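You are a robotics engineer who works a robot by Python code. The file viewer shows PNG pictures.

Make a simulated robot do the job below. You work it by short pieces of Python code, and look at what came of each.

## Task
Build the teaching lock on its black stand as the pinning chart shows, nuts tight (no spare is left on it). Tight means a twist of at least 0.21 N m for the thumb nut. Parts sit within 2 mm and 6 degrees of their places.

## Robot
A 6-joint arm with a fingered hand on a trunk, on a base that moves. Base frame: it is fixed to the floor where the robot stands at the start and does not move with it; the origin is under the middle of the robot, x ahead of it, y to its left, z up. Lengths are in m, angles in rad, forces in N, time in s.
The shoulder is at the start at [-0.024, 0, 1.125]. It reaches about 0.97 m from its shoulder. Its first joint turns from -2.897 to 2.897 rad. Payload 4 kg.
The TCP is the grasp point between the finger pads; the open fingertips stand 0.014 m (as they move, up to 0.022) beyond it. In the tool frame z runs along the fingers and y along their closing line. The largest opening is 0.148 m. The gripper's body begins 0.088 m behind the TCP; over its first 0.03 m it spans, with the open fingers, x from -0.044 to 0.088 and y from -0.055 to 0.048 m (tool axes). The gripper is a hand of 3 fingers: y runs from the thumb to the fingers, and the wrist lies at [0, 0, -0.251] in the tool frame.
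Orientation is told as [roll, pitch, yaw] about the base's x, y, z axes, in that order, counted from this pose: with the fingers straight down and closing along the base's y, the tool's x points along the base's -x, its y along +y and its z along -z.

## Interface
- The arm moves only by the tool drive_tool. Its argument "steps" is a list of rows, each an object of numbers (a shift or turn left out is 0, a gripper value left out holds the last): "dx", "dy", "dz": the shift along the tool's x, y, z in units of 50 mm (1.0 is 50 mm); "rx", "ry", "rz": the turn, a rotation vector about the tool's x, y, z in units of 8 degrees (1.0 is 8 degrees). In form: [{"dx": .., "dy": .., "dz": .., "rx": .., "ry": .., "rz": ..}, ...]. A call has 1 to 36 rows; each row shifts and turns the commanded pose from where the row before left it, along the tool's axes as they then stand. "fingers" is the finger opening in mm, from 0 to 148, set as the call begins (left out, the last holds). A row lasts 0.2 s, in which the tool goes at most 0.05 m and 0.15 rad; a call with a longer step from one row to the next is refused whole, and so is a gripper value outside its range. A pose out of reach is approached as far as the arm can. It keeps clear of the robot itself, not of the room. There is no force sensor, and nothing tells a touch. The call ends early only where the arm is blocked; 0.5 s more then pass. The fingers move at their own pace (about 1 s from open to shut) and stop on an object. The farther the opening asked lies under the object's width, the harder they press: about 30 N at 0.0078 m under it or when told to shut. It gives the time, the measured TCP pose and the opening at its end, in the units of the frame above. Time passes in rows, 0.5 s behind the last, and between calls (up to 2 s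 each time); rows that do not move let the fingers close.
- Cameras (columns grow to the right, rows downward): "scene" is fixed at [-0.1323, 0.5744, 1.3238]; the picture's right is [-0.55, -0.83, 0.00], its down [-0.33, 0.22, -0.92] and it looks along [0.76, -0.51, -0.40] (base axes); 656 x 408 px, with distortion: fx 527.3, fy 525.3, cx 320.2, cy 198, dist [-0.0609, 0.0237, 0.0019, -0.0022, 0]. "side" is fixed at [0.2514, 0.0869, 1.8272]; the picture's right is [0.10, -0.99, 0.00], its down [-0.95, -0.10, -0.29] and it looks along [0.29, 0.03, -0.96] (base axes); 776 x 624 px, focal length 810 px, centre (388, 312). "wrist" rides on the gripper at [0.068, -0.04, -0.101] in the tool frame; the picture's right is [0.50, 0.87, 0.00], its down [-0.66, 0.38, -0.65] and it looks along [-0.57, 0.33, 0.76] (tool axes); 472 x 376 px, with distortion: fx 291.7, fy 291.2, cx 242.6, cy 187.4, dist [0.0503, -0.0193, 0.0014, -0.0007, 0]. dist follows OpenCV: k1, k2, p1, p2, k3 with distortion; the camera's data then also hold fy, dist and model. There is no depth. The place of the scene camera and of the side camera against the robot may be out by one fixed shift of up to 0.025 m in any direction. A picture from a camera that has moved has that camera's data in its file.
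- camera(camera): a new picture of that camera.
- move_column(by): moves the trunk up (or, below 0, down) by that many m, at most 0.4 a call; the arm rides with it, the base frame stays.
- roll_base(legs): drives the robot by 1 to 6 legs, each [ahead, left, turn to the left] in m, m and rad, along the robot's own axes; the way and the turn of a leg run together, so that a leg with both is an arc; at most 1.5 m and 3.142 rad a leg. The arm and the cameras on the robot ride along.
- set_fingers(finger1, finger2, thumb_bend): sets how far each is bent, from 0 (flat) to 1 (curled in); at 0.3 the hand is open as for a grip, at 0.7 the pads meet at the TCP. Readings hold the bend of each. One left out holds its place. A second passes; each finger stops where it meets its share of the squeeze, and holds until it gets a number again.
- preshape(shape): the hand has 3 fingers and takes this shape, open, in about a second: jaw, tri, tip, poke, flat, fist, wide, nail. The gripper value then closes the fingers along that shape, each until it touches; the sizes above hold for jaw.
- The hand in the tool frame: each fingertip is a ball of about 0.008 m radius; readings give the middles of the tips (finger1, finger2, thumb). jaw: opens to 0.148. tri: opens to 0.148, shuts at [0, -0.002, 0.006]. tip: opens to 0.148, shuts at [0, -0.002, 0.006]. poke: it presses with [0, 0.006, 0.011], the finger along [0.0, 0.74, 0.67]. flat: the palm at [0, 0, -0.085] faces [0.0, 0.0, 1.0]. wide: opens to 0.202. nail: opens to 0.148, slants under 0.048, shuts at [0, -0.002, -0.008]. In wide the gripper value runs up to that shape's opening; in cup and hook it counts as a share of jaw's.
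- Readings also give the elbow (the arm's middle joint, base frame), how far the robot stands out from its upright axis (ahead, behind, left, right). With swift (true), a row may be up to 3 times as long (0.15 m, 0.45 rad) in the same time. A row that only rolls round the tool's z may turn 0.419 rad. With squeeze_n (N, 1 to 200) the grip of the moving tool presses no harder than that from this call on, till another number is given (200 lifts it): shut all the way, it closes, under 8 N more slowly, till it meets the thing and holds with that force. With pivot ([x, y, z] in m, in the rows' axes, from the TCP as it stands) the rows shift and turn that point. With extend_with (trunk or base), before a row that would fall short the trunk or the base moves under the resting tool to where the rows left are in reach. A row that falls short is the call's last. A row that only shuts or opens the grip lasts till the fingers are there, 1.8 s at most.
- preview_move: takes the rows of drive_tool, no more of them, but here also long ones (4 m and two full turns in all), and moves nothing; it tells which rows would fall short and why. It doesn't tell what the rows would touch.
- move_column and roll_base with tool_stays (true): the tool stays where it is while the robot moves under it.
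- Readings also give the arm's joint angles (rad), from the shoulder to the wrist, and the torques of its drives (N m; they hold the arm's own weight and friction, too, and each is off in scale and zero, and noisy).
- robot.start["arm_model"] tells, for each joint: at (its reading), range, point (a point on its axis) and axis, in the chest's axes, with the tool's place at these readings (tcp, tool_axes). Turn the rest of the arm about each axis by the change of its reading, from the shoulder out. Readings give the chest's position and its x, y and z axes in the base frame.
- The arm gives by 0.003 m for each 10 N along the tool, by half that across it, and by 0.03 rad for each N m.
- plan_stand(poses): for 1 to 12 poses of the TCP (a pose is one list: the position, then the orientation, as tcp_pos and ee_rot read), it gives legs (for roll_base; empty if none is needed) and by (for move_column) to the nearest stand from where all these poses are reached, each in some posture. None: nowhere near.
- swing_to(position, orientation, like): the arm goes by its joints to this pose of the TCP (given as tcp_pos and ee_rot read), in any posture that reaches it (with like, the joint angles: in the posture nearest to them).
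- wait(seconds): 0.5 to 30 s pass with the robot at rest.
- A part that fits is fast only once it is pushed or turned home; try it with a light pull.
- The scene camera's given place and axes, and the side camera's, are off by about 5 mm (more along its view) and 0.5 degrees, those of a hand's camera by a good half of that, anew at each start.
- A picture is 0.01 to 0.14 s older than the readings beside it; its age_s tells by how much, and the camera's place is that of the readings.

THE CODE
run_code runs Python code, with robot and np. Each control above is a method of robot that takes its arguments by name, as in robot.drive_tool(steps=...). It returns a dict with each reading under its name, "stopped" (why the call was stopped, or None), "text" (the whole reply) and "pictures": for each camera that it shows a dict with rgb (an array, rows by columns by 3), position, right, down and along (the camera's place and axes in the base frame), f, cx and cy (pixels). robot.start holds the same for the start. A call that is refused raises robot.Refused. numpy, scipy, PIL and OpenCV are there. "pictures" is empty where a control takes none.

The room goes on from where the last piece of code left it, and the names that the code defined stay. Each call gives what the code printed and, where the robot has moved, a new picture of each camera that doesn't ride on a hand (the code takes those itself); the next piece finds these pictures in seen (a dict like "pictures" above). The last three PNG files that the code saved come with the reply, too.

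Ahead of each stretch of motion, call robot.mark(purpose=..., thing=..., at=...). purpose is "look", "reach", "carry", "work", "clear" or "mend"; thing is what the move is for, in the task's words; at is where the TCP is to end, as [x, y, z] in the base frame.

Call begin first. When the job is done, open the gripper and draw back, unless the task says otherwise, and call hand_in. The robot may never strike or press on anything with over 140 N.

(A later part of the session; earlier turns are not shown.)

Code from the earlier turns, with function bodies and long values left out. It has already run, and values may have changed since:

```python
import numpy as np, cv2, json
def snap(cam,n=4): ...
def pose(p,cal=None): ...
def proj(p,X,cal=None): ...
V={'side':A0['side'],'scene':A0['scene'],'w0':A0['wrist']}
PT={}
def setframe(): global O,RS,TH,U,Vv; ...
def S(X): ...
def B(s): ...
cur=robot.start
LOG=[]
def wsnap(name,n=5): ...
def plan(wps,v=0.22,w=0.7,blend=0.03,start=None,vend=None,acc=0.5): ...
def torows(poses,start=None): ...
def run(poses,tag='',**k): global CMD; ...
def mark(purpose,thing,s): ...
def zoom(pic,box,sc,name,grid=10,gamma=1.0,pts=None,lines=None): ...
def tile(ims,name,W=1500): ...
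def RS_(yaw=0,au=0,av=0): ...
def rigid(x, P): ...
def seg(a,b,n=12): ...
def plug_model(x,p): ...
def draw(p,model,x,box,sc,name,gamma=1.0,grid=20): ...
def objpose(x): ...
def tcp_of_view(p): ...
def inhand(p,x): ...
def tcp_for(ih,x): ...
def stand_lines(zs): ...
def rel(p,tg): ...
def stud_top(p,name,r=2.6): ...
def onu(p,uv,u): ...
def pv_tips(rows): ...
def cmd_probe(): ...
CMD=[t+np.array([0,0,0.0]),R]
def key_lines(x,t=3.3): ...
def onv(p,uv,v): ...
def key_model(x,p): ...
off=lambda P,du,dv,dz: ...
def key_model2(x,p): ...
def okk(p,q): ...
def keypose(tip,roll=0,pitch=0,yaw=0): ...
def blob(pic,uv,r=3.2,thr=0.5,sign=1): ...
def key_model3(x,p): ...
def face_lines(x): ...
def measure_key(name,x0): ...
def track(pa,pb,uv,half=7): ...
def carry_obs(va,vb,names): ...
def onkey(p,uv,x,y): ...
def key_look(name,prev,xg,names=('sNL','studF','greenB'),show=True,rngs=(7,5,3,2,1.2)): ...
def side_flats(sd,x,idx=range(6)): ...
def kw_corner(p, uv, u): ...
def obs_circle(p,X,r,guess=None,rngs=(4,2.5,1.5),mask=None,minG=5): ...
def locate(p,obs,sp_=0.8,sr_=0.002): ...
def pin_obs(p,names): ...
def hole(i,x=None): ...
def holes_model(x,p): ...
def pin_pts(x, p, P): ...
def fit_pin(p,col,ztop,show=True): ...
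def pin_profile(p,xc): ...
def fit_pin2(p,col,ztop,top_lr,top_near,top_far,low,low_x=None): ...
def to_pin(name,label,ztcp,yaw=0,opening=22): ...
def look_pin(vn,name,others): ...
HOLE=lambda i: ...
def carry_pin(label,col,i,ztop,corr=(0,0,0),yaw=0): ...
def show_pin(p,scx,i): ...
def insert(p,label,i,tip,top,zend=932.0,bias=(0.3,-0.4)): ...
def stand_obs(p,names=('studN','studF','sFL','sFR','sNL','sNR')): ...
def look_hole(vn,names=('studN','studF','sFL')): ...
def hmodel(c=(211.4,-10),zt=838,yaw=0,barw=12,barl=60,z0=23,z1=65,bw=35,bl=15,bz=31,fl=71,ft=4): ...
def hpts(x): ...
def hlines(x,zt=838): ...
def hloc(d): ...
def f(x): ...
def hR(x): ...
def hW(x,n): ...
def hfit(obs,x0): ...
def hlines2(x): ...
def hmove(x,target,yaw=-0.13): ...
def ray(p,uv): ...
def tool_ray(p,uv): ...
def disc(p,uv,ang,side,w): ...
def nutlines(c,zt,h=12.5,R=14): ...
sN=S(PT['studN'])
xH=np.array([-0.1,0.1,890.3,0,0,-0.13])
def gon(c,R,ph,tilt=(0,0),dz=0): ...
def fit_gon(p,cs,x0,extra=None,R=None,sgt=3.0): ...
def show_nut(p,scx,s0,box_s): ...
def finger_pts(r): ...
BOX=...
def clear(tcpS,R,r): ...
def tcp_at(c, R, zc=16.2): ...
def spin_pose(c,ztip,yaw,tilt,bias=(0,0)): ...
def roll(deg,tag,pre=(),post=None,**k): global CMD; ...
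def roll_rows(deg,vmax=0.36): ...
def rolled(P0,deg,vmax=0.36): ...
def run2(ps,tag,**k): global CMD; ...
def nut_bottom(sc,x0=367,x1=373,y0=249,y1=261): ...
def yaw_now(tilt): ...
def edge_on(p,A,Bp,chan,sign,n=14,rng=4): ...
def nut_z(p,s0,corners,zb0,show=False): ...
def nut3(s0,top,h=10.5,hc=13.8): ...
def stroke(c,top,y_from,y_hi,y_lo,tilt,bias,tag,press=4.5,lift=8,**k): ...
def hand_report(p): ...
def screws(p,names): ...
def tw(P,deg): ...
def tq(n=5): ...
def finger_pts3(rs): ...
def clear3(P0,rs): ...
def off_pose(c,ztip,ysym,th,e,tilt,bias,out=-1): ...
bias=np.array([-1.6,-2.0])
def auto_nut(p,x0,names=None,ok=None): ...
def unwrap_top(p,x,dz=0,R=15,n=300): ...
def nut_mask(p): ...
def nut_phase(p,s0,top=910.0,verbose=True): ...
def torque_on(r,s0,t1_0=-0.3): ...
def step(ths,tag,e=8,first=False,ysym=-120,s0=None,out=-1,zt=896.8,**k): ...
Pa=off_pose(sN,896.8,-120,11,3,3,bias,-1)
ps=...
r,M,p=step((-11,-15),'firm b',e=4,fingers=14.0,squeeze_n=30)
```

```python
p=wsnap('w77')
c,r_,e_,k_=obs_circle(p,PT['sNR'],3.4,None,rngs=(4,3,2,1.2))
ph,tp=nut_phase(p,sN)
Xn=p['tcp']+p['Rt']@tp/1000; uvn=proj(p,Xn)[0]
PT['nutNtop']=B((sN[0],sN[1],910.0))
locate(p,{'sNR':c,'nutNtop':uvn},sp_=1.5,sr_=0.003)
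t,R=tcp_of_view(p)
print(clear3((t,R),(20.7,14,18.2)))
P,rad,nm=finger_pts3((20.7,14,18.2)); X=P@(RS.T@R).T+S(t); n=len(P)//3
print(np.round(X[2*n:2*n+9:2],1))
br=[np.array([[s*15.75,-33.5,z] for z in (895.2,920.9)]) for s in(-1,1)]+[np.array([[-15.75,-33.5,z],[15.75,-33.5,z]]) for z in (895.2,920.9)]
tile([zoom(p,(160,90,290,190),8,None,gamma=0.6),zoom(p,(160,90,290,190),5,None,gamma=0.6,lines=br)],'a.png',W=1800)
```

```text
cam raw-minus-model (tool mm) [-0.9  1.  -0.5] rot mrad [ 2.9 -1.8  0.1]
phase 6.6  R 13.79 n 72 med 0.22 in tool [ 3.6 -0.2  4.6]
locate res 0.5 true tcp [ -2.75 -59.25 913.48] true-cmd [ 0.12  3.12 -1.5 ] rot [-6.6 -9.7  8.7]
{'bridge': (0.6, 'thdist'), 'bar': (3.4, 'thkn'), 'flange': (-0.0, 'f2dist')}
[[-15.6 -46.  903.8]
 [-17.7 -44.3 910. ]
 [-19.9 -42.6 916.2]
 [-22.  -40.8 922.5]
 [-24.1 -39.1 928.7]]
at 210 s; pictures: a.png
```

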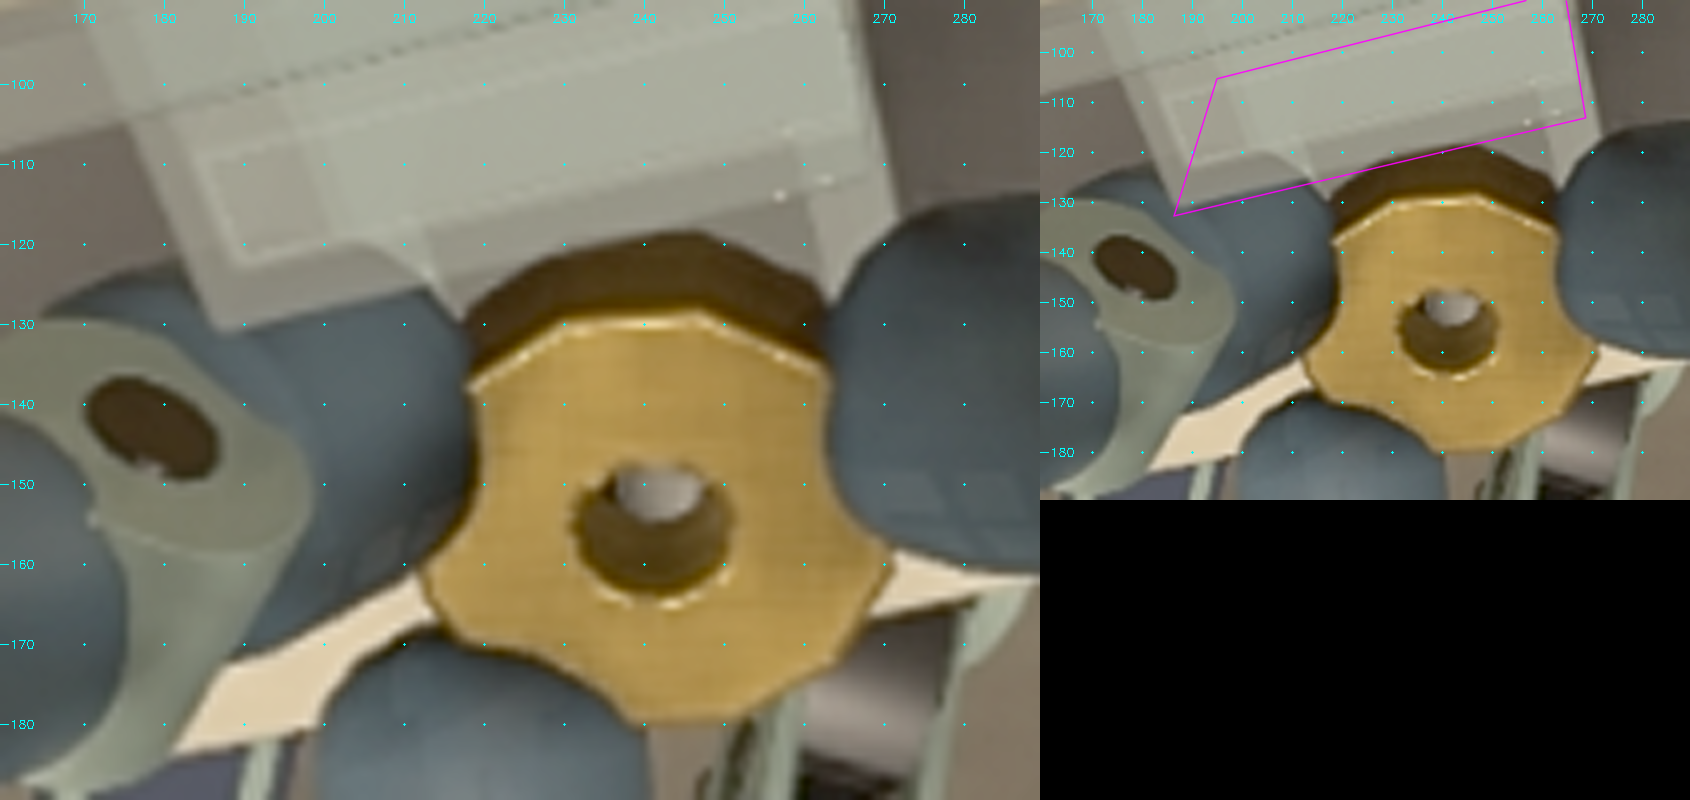

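```python
for th,e,dz,r_ in ((-15,4,0,18.2),(-15,4,0,22),(-15,4,0,24),(-15,4,0,26),(-12,6,2,24),(-8,6,6,24),(-4,6,14,24),(0,8,25,24),(0,10,40,24),(0,12,60,24)):
    P=off_pose(sN,896.8+dz,-120,th,e,3,(0,0),-1); P=(P[0]+RS@np.array([-1.5,1.1,0])/1000*(dz<1),P[1])
    print(th,e,dz,r_,clear3(P,(r_,)*3))
for t,l in LOG:
    if 'nut' in t: print(t,l['clock'],np.round(S(np.array(l['tcp_pos'])),1),np.round(np.degrees(l['ee_rot']),1),l['opening'],l['joint angles'])
sc=snap('scene'); sd=snap('side')
print(proj(sc,PT['nutF']),proj(sd,PT['nutF']))
tile([zoom(sc,(100,300,145,340),14,None,gamma=0.8,grid=5,pts=proj(sc,PT['nutF'])),zoom(sd,(100,245,145,285),14,None,gamma=0.8,grid=5,pts=proj(sd,PT['nutF']))],'a.png')
print([k for k in V])
```

```text
-15 4 0 18.2 {'bridge': (0.6, 'thdist'), 'bar': (3.5, 'thkn'), 'flange': (1.8, 'f1dist')}
-15 4 0 22 {'bridge': (0.4, 'thdist'), 'bar': (1.9, 'thkn'), 'flange': (2.3, 'f1dist')}
-15 4 0 24 {'bridge': (0.5, 'thdist'), 'bar': (1.2, 'thkn'), 'flange': (3.0, 'f1dist')}
-15 4 0 26 {'bridge': (0.6, 'thdist'), 'bar': (0.4, 'thkn'), 'flange': (3.9, 'thdist')}
-12 6 2 24 {'bridge': (3.3, 'thdist'), 'bar': (6.5, 'thkn'), 'flange': (4.9, 'thdist')}
-8 6 6 24 {'bridge': (5.2, 'thdist'), 'bar': (10.4, 'thkn'), 'flange': (8.9, 'thdist')}
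-4 6 14 24 {'bridge': (7.5, 'thdist'), 'bar': (16.7, 'thkn'), 'flange': (16.7, 'f1dist')}
0 8 25 24 {'bridge': (13.3, 'f1dist'), 'bar': (23.2, 'f1mid'), 'flange': (27.5, 'f1dist')}
0 10 40 24 {'bridge': (24.3, 'f1dist'), 'bar': (27.8, 'f1dist'), 'flange': (42.4, 'f1dist')}
0 12 60 24 {'bridge': (42.1, 'f1dist'), 'bar': (37.2, 'f1dist'), 'flange': (62.4, 'f1dist')}
to nutN 120.1 [-238.6   11.6  856.3] [0.2 0.1 1.5] 0.0437 [-0.763, 0.531, 0.0, 2.089, -0.213, 0.433, -0.646]
nut over near stud 125.2 [  1.2 -54.9 925.8] [-0.1  0.1 61.7] 0.0233 [-0.157, 0.258, 0.0, 2.232, -0.044, 0.52, -2.452]
nut onto stud 126.3 [ -2.2 -57.8 919.5] [-0.1  0.  61.7] 0.0233 [-0.161, 0.269, 0.0, 2.241, -0.047, 0.501, -2.445]
nut to thread 127.0 [ -2.2 -56.8 920. ] [-0.2 -0.1 61.7] 0.024 [-0.161, 0.272, 0.0, 2.243, -0.049, 0.496, -2.445]
tips on nut 130.0 [ -0.8 -57.4 929.9] [-1.4 -2.6 61.6] 0.0076 [-0.143, 0.225, 0.0, 2.272, 0.01, 0.468, -2.515]
[[121.0788 315.694 ]] [[121.7733 262.7248]]
['side', 'scene', 'w0', 'w1', 'w2', 'w3', 'w4', 'w5', 'w6', 'w7', 'w8', 'w9', 'w10', 'w11', 'w12', 'w13', 'w14', 'w15', 'w16', 'w17', 'w18', 'w19', 'w20', 'w21', 'w22', 'w23', 'w24', 'w25', 'w26', 'w27', 'w28', 'w29', 'w30', 'w31', 'w32', 'w33', 'w34', 'w35', 'w36', 'w37', 'w38', 'w39', 'w40', 'w41', 'w42', 'w43', 'w44', 'w45', 'w46', 'w47', 'w48', 'w49', 'w50', 'w51', 'w52', 'w53', 'w54', 'w55', 'w56', 'w57', 'w58', 'w59', 'w60', 'w61', 'w62', 'w63', 'w64', 'w65', 'w66', 'w67', 'w68', 'w69', 'w70', 'w71', 'w72', 'w73', 'w74', 'w75', 'w76', 'w77']
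at 210 s; pictures: a.png
```

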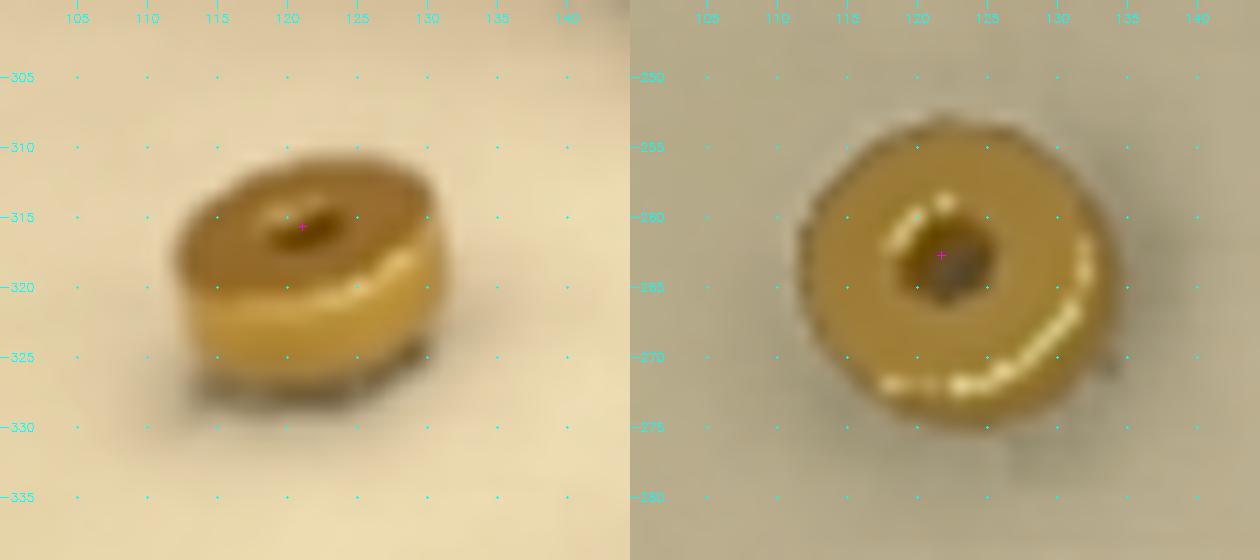

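```python
ps=[(CMD[0].copy(),CMD[1].copy())]+[off_pose(sN,896.8+dz,-120,th,e,3,bias,-1) for th,e,dz in ((-13,5,2),(-8,5,9),(-2,5,20))]
mark('clear','near thumb nut',S(ps[-1][0]))
r=run2(ps,'off near nut',fingers=34.0)
p=wsnap('w78'); nut_phase(p,sN)
show_nut(p,snap('scene'),sN,(340,205,400,270))
```

```text
off near nut t 212.2 stop None tcp [0.4563 0.0746 0.9357] S [ -1.2 -63.6 935.7] rpy [ -1.72   2.52 179.28] open 0.0328 jaw bend [0.61, 0.61, 0.61]
   tips [[21.4, 12.9, 6.7], [-21.2, 12.0, 5.6], [0.1, -25.1, 6.5]] q [-0.133, 0.199, 0.0, 2.292, 0.016, 0.471, 1.698] tau [-0.22, -12.45, 0.09, -4.7, 0.01, -0.06, -0.04]
   rows 4 meas-cmd S mm [ 0.8 -0.1  0.7] mrad [ 0.9  2.1 -3.1]
cam raw-minus-model (tool mm) [-1.1  1.3 -0.5] rot mrad [ 0.6 -0.6 -2.6]
phase 4.1  R 13.77 n 120 med 0.14 in tool [ 3.7 -2.1 26. ]
at 212 s; pictures: scene, side, a.png
```

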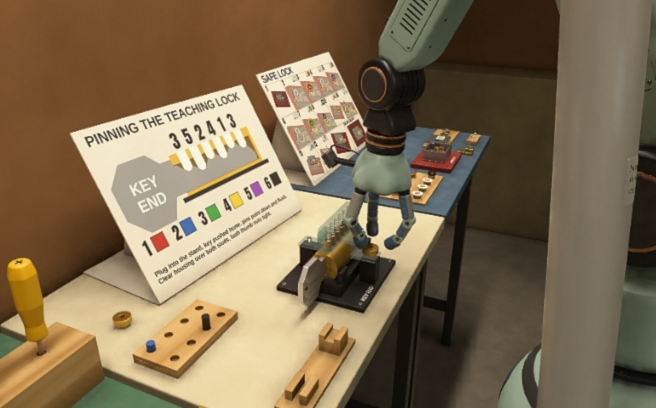

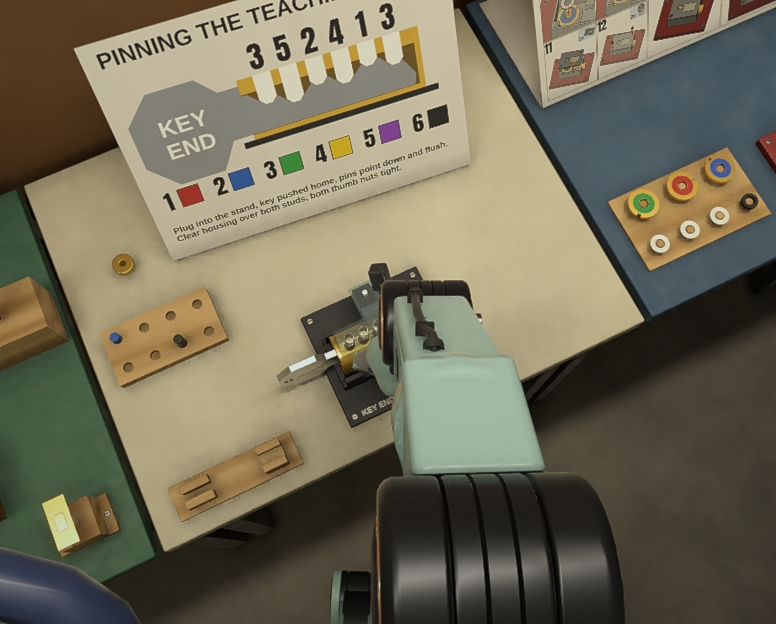

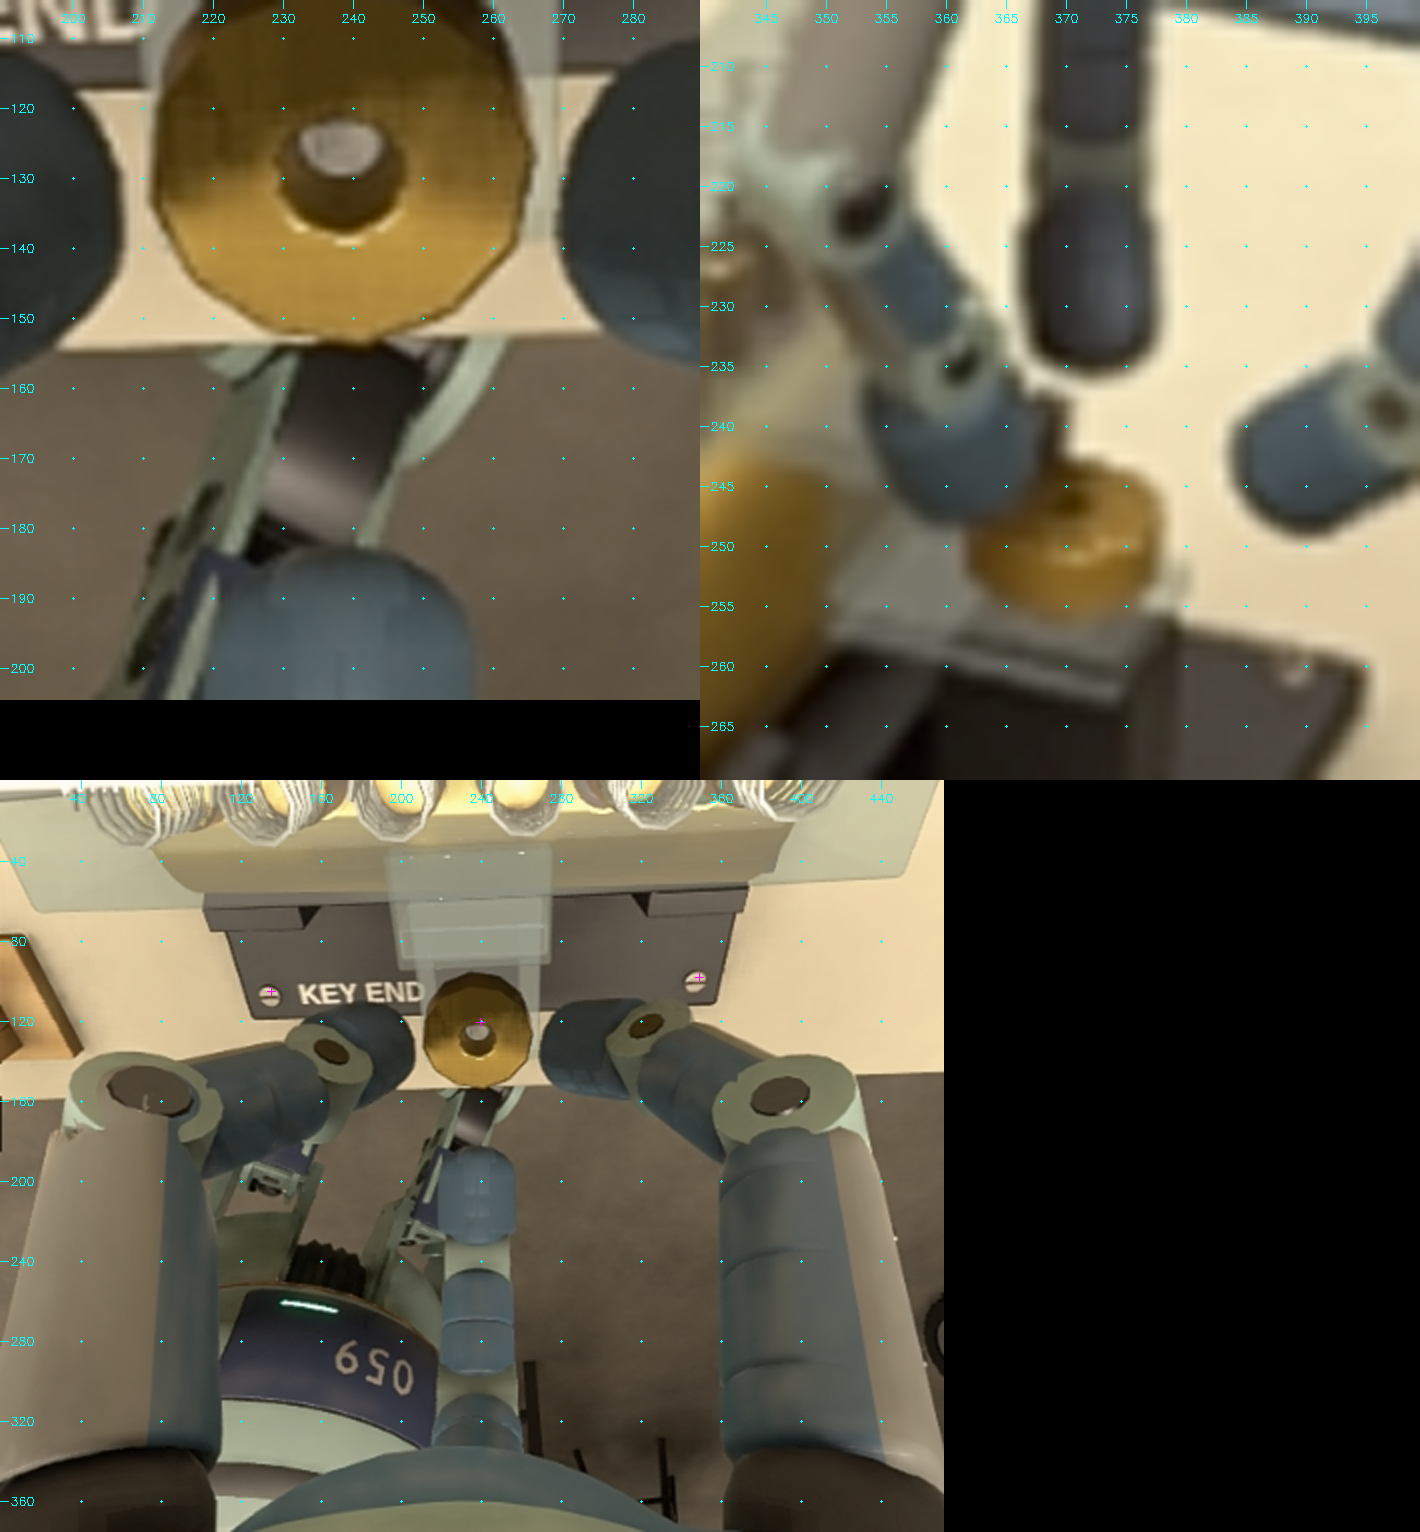

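```python
sc=snap('scene'); sd=snap('side')
def tri(a,b):
    A=[];bb=[]
    for pic,uv in (a,b):
        o,d=ray(pic,uv)[:2] if isinstance(ray(pic,uv),tuple) else (pose(pic)[1],ray(pic,uv))
        d=np.ravel(d); d=d/np.linalg.norm(d); M=np.eye(3)-np.outer(d,d); A.append(M); bb.append(M@o)
    return np.linalg.lstsq(np.vstack(A),np.concatenate(bb),rcond=None)[0]
print('driver foot',S(tri((sc,(41,352)),(sd,(0,316)))))
print('block corner',S(tri((sc,(95,341)),(sd,(46,327)))))
print('chart top left',S(tri((sc,(70,133)),(sd,(74,48)))),'bottom',S(tri((sc,(161,304)),(sd,(175,260)))))
```

```text
driver foot [-408.244   218.4293  903.3934]
block corner [-362.1785  180.2922  901.0069]
chart top left [-184.7187  370.7908 1101.7956] bottom [-197.0421  222.6341  839.797 ]
at 212 s; pictures: none, as the robot has not moved
```

```python
nF=S(PT['nutF'])
cA=np.array([-197.5,223,839.6]); cU=np.array([415,-42,0.]); cU/=np.linalg.norm(cU); cW=np.array([13,148,262.]); cW-=cU*(cW@cU); cW/=np.linalg.norm(cW)
def hand_pts(r_,nut=False):
    P,rad,nm=finger_pts3((r_,)*3)
    ex=[((0,0,-110),52),((68,-40,-101),24),((55,-32,-130),22),((0,0,-170),48),((0,0,-251),62)]+([((0,0,10),15.5)] if nut else [])
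    return np.vstack([P,[e[0] for e in ex]]),np.r_[rad,[e[1] for e in ex]]
OB=dict(BOX,key=([-139,-6,840],[-60,6,924]),tray=([-319,92,837],[-175,168,852]),black=([-235,104,850],[-223,116,875]),blue=([-306,144,850],[-294,156,865]),block=([-520,150,837],[-360,300,904]),driver=([-425,200,900],[-391,236,1030]))
def path_clear(ps,r_,nut=False):
    P,rad=hand_pts(r_,nut); res={}
    for i,Q in enumerate(ps):
        X=P@(RS.T@Q[1]).T+S(Q[0])
        ds={k:np.linalg.norm(np.maximum(0,np.maximum(np.array(lo)-X,X-np.array(hi))),axis=1)-rad for k,(lo,hi) in OB.items()}
        a=np.clip((X-cA)@cU,0,420); b=np.clip((X-cA)@cW,0,305); ds['chart']=np.linalg.norm(X-cA-a[:,None]*cU-b[:,None]*cW,axis=1)-rad
        for k,d in ds.items():
            if k not in res or d.min()<res[k][0]: res[k]=(round(float(d.min()),1),i)
    return res
W_=lambda u,v,z,yaw,au=0:(B((u,v,z)),RS_(yaw,au))
pk=(nF[0]-1,nF[1]-0.5)
wps=[W_(-14,-62,995,-118),W_(-140,90,985,-85),W_(pk[0],pk[1],905,-60),W_(pk[0],pk[1],857.3,-60)]
ps_nF=plan(wps,blend=[0.03,0.1,0.03],vend=(0.012,0.05))
print(len(ps_nF),path_clear(ps_nF,29.7))
print(np.round([S(q[0]) for q in ps_nF],0).tolist())
print(robot.preview_move(steps=torows(ps_nF))['text'][:400])
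```

```text
15 {'bridge': (14.6, 0), 'bar': (18.8, 3), 'flange': (33.9, 0), 'key': (44.0, 0), 'tray': (45.1, 14), 'black': (66.0, 8), 'blue': (56.1, 14), 'block': (38.4, 14), 'driver': (53.0, 12), 'chart': (19.9, 14)}
[[-4.0, -63.0, 946.0], [-11.0, -62.0, 975.0], [-29.0, -44.0, 993.0], [-55.0, -12.0, 992.0], [-82.0, 21.0, 990.0], [-109.0, 53.0, 985.0], [-135.0, 85.0, 978.0], [-161.0, 117.0, 968.0], [-186.0, 148.0, 954.0], [-210.0, 179.0, 939.0], [-234.0, 210.0, 923.0], [-256.0, 237.0, 904.0], [-261.0, 243.0, 879.0], [-261.0, 243.0, 866.0], [-261.0, 243.0, 857.0]]
every row is in reach
fingertips at the last pose, as now bent (base frame): [[0.604, 0.468, 0.852], [0.583, 0.432, 0.852], [0.56, 0.468, 0.852]]
at 212 s; pictures: scene, side
```

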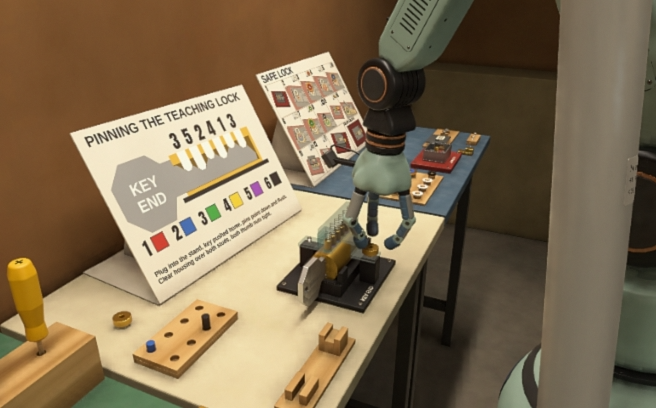

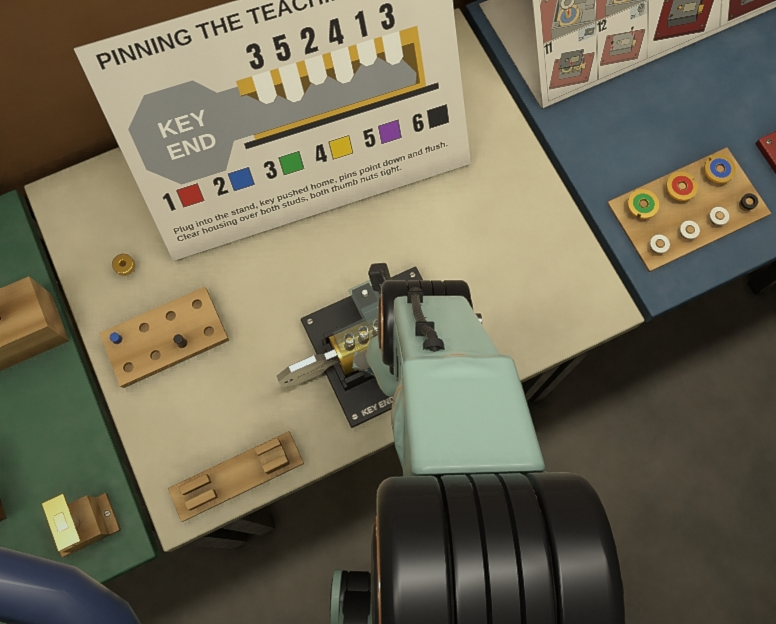

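```python
wps=[W_(-12,-63,1000,-118),W_(-140,90,990,-85),W_(pk[0],pk[1],908,-60),W_(pk[0],pk[1],857.3,-60)]
ps_nF=plan(wps,blend=[0.03,0.1,0.03],vend=(0.015,0.05))
print(len(ps_nF),path_clear(ps_nF,29.7))
mark('reach','far thumb nut',(pk[0],pk[1],857.3))
r=run(ps_nF,'to nutF',fingers=44.0)
p=wsnap('w79'); nut_phase(p,nF,851.7)
tile([zoom(p,(0,0,472,376),2,None,grid=40,gamma=0.8,pts=proj(p,PT['nutF'])),zoom(snap('scene'),(80,270,170,345),8,None,gamma=0.8,grid=10)],'a.png',W=1800)
```

```text
15 {'bridge': (15.4, 0), 'bar': (21.0, 0), 'flange': (34.8, 0), 'key': (44.7, 0), 'tray': (45.1, 14), 'black': (69.1, 8), 'blue': (56.1, 14), 'block': (38.4, 14), 'driver': (53.0, 12), 'chart': (19.9, 14)}
to nutF t 215.6 stop None tcp [0.5824 0.457  0.8578] S [-261.4  243.7  857.8] rpy [  -0.06    0.   -118.37] open 0.0429 jaw bend [0.58, 0.58, 0.59]
   tips [[25.7, 14.9, 6.2], [-26.3, 14.5, 5.6], [-0.3, -30.5, 5.5]] q [-0.724, 0.995, 0.0, 1.051, -0.101, 1.0, 1.271] tau [-2.13, -24.94, -0.02, -6.73, -0.05, -0.09, -0.02]
   rows 15 meas-cmd S mm [-0.7  0.5  0.5] mrad [-0.5  0.9  2.3]
cam raw-minus-model (tool mm) [-0.8 -1.2 -0.6] rot mrad [ 0.3 -2.  -0. ]
phase 7.7  R 14.38 n 78 med 0.24 in tool [-1.3  1.6  6.1]
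at 216 s; pictures: scene, side, a.png
```

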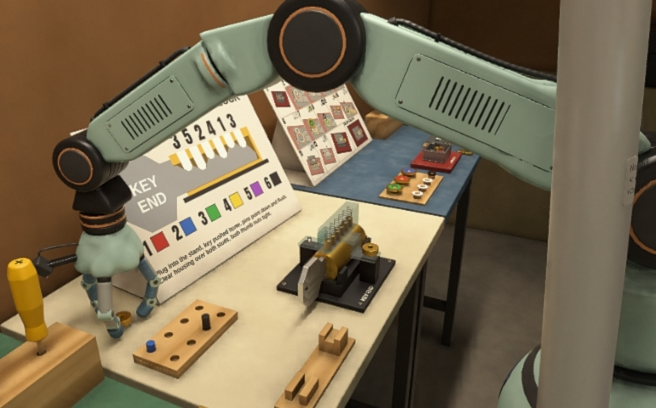

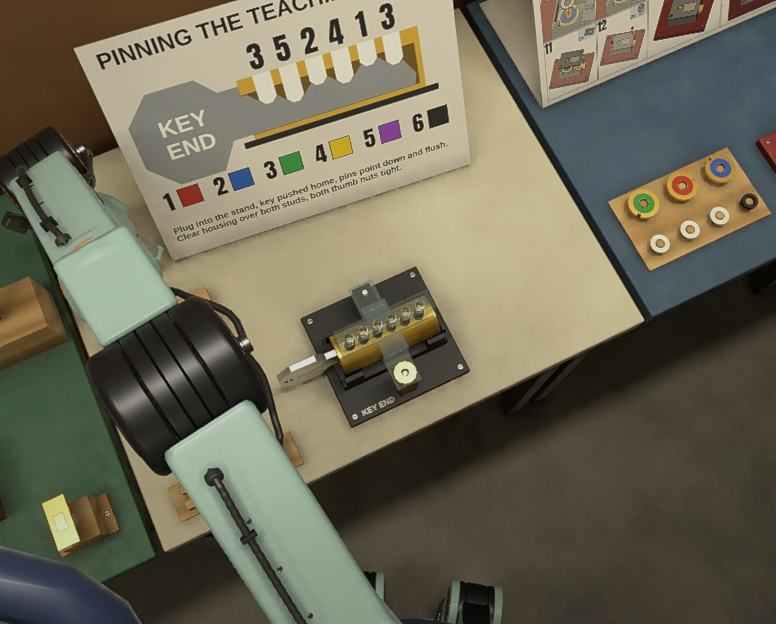

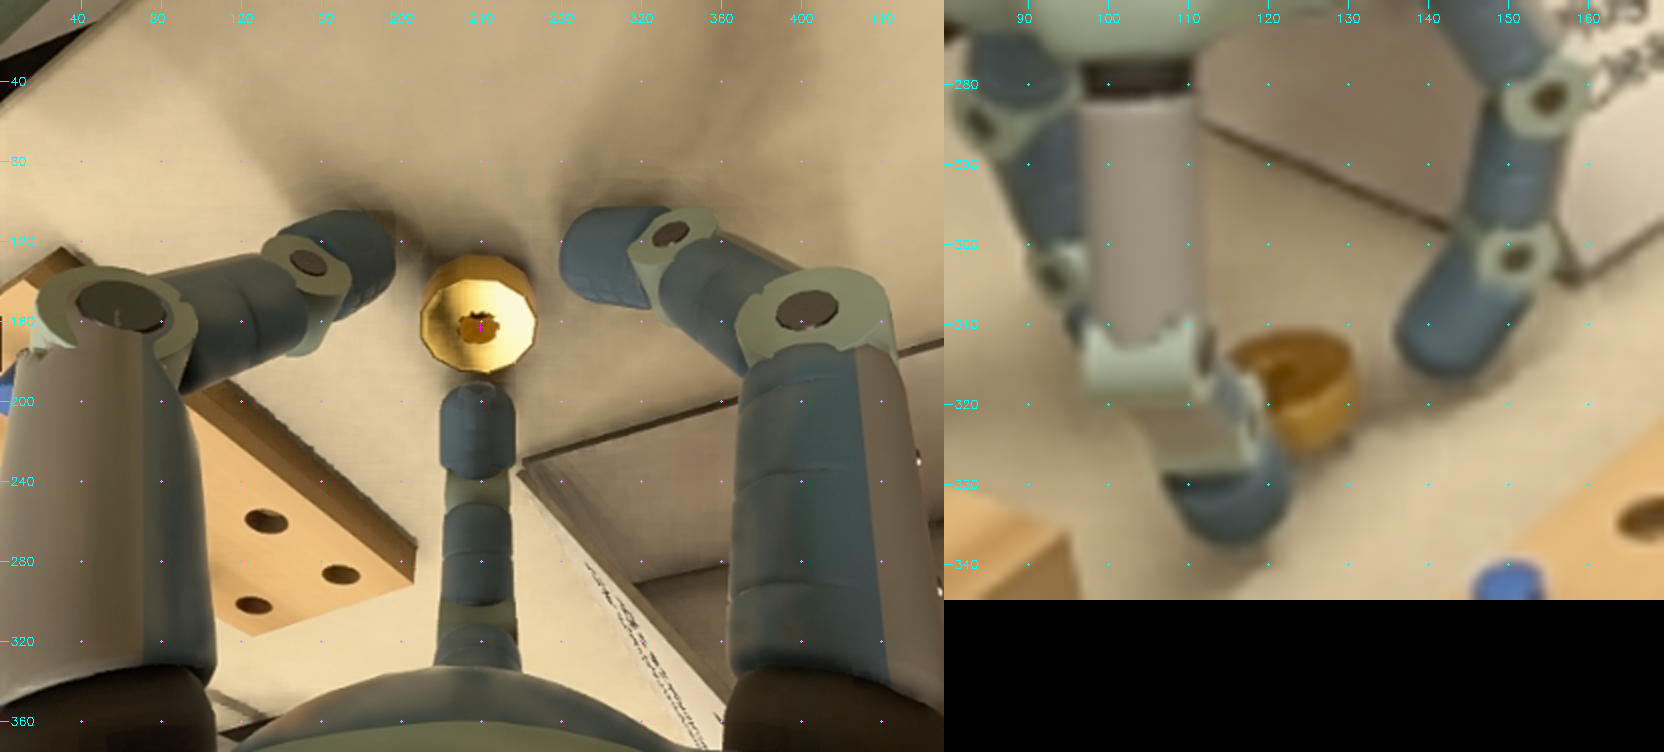

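```python
sc=snap('scene',8); sd=snap('side',8); V['sc_k']=sc; V['sd_k']=sd
Lh=hlines2(np.r_[0,0,890.3,0,0,0]) if False else None
tile([zoom(sc,(270,190,405,320),6,None,gamma=0.8,grid=10),zoom(sd,(270,255,480,435),4,None,gamma=0.8,grid=10)],'a.png',W=1800)
print(xH)
print(np.round(S(cur['tcp_pos']),1))
```

```text
[ -0.1    0.1  890.3    0.     0.    -0.13]
[-261.4  243.7  857.8]
at 216 s; pictures: a.png
```

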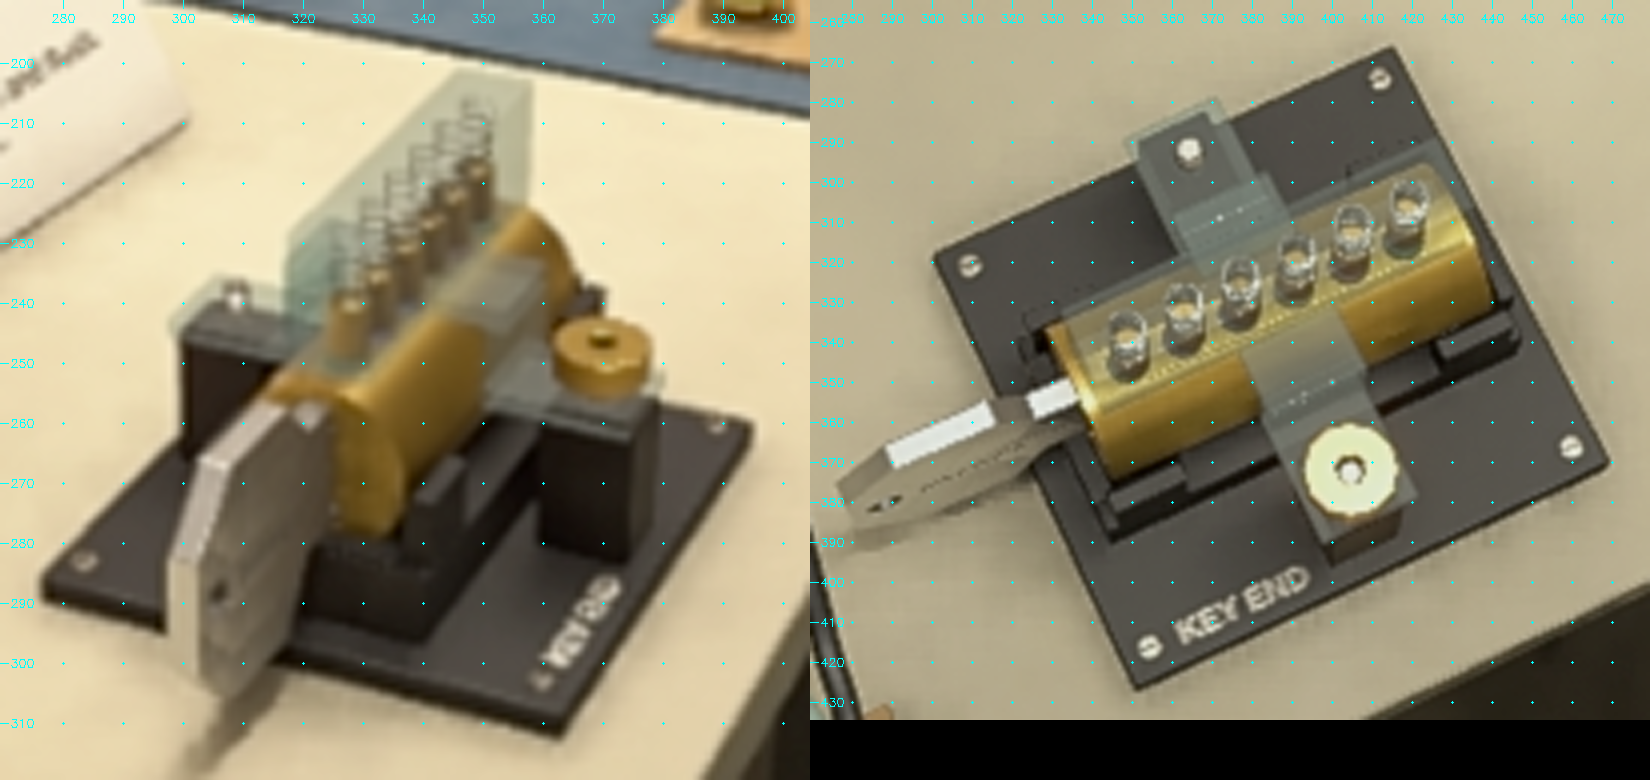

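```python
sF=S(PT['studF'])[:2]
hv=(sF[0]-2.0,sF[1]-1.6)
wps=[W_(pk[0]-1,pk[1]-2,915,-58),W_(-150,125,955,-5),W_(hv[0]-2,hv[1]+4,956,57),W_(hv[0],hv[1],927.5,60)]
ps=plan(wps,blend=[0.03,0.08,0.015],vend=(0.012,0.04))
print(len(ps),path_clear(ps,19.3,True)); print(np.round([S(q[0]) for q in ps],0).tolist())
ps=[(CMD[0].copy(),CMD[1].copy())]+ps
pv=robot.preview_move(steps=torows(ps))['text']; print(pv[:200])
if pv.startswith('every row'):
    mark('carry','far thumb nut',(hv[0],hv[1],927.5))
    r=run2(ps,'nut over far stud',fingers=0.0,squeeze_n=10)
    p=wsnap('w80')
    show_nut(p,snap('scene'),sF,(280,195,340,260))
```

```text
20 {'bridge': (1.6, 19), 'bar': (9.6, 19), 'flange': (6.8, 19), 'key': (33.5, 19), 'tray': (54.1, 0), 'black': (62.1, 5), 'blue': (63.6, 0), 'block': (44.8, 0), 'driver': (47.3, 2), 'chart': (29.0, 0)}
[[-261.0, 243.0, 869.0], [-261.0, 241.0, 898.0], [-251.0, 230.0, 919.0], [-235.0, 213.0, 925.0], [-219.0, 196.0, 930.0], [-202.0, 179.0, 936.0], [-186.0, 162.0, 942.0], [-170.0, 146.0, 948.0], [-153.0, 132.0, 952.0], [-135.0, 120.0, 954.0], [-117.0, 110.0, 955.0], [-99.0, 102.0, 955.0], [-81.0, 93.0, 955.0], [-63.0, 85.0, 956.0], [-44.0, 77.0, 956.0], [-26.0, 68.0, 956.0], [-9.0, 60.0, 956.0], [-3.0, 56.0, 943.0], [-2.0, 55.0, 935.0], [-2.0, 54.0, 928.0]]
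every row is in reach
fingertips at the last pose, as now bent (base frame): [[0.53, 0.15, 0.922], [0.582, 0.152, 0.922], [0.557, 0.106, 0.921]]
nut over far stud t 221.1 stop None tcp [0.5562 0.1361 0.927 ] S [ -1.4  53.8 927. ] rpy [0.06 0.11 1.66] open 0.0216 jaw bend [0.65, 0.64, 0.64]
   tips [[15.6, 8.5, 5.4], [-16.7, 9.2, 5.8], [-0.3, -19.2, 6.3]] q [-0.248, 0.445, 0.0, 1.876, -0.047, 0.696, -1.318] tau [-1.4, -17.34, 0.26, -5.57, 0.01, 0.14, -0.07]
   rows 21 meas-cmd S mm [ 0.6 -0.4 -0.5] mrad [-1.2  1.9  2.9]
cam raw-minus-model (tool mm) [ 1.1 -1.4 -0.8] rot mrad [ 1.3  1.3 -0.2]
at 221 s; pictures: scene, side, a.png
```

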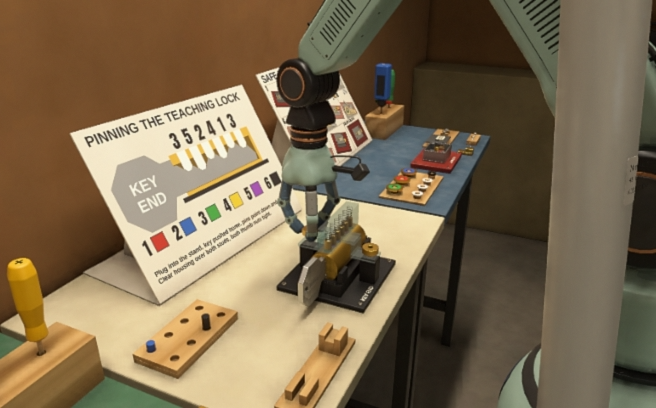

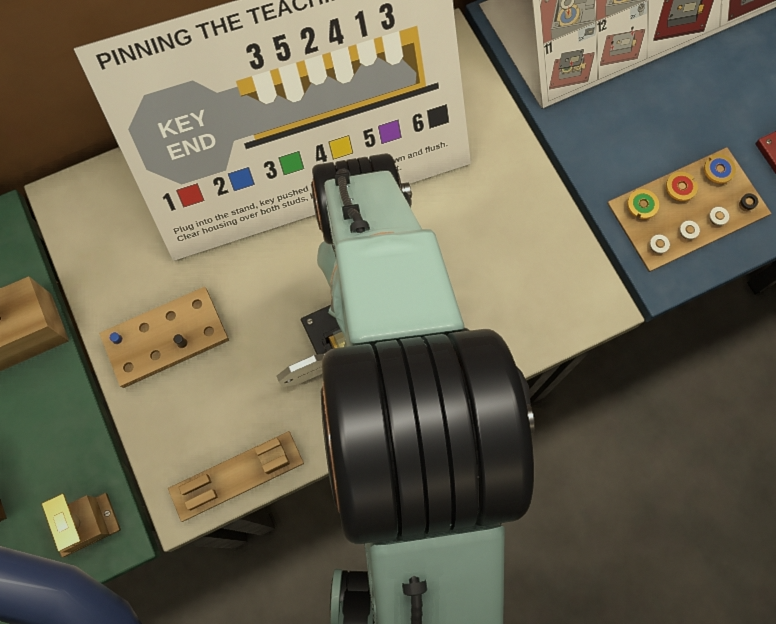

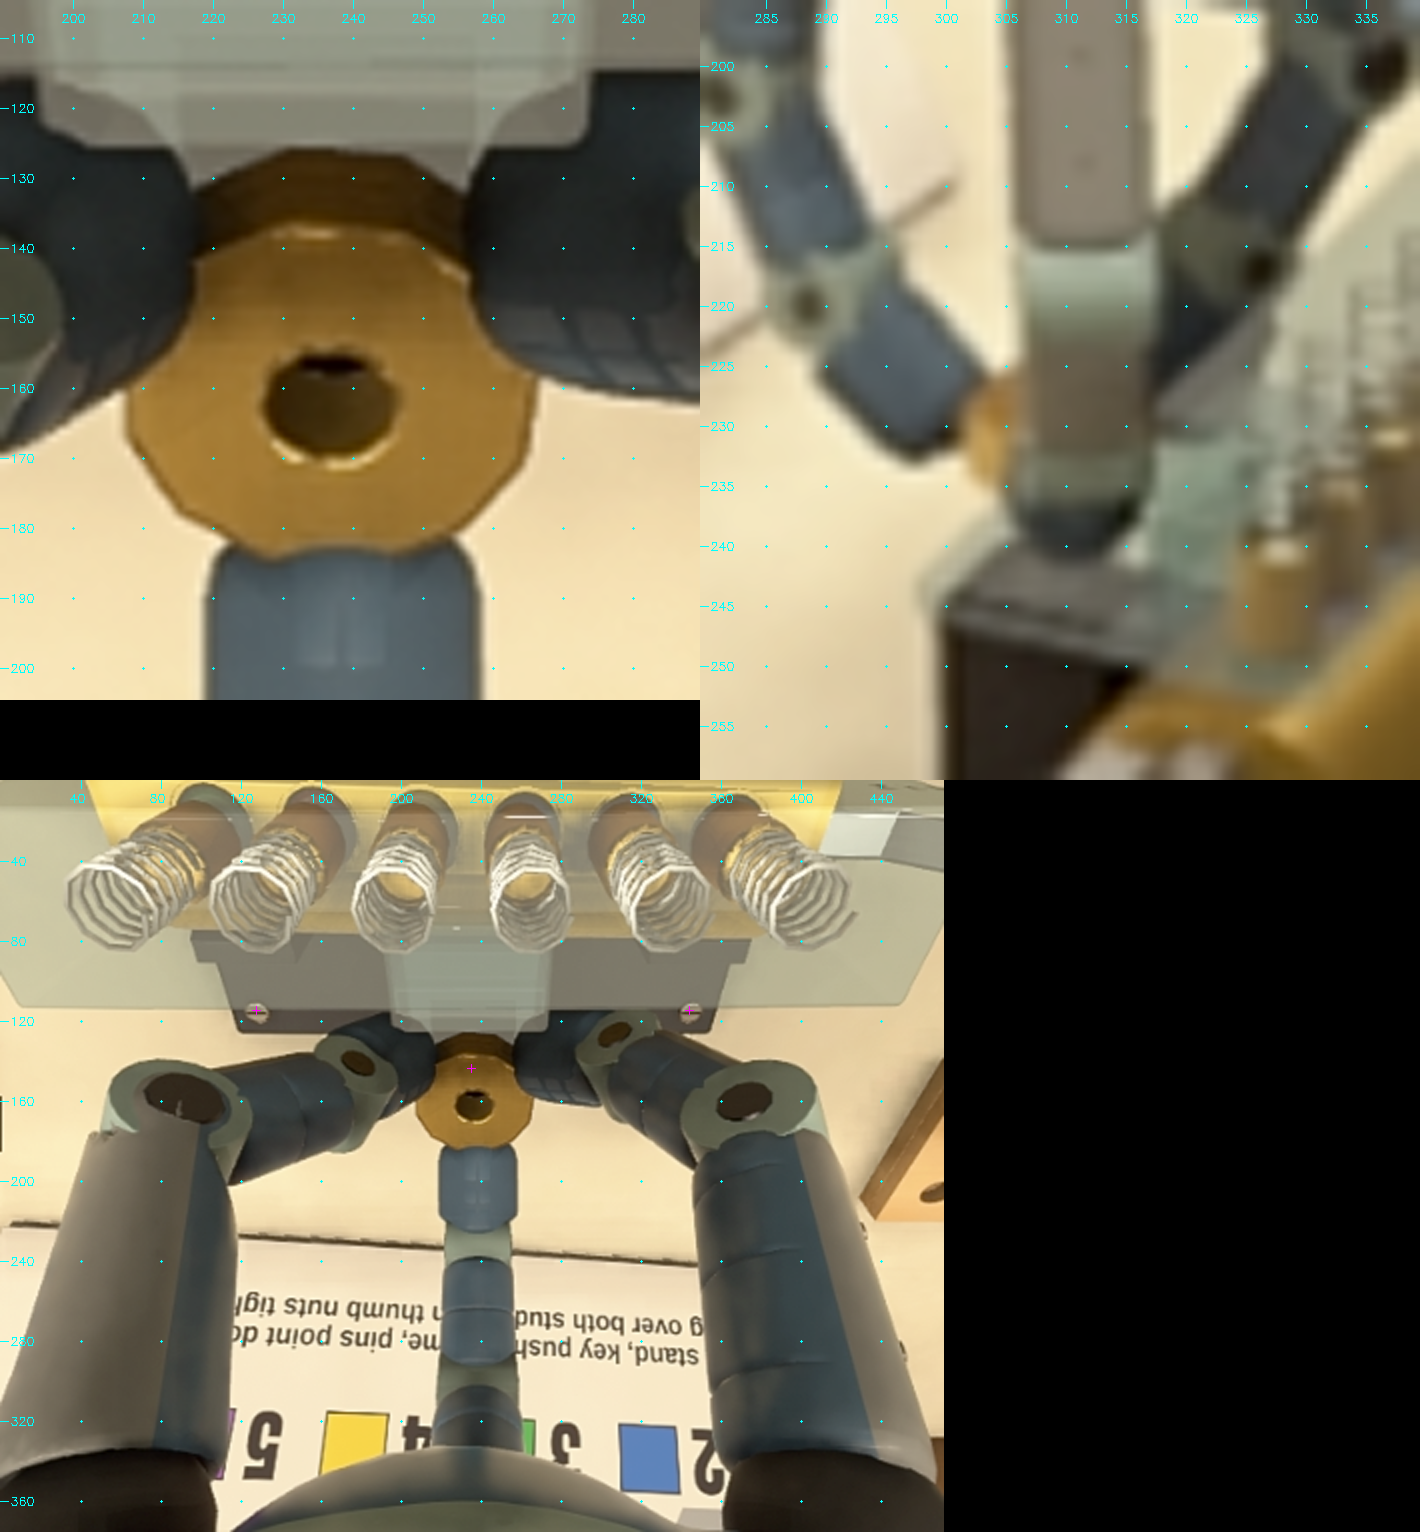

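```python
p=wsnap('w80',8)
screws(p,['sFL','sFR'])
tile([zoom(p,(110,100,145,130),14,None,gamma=0.8,grid=5,pts=proj(p,PT['sFR'])),zoom(p,(328,100,363,130),14,None,gamma=0.8,grid=5,pts=proj(p,PT['sFL'])),zoom(p,(198,118,276,192),13,None,gamma=0.6,grid=5)],'a.png',W=1100)
print(nut_phase(p,sF,921.5))
```

```text
cam raw-minus-model (tool mm) [ 1.1 -1.4 -0.8] rot mrad [ 1.3  1.3 -0.2]
locate res 0.09 true tcp [ -1.1   53.18 926.7 ] true-cmd [ 0.89 -0.95 -0.8 ] rot [-1.3  2.2  2.1]
phase 10.0  R 13.69 n 83 med 0.14 in tool [-0.9 -0.   5.2]
(np.float64(10.02355500746671), array([-0.8987, -0.0189,  5.1925]))
at 221 s; pictures: a.png
```

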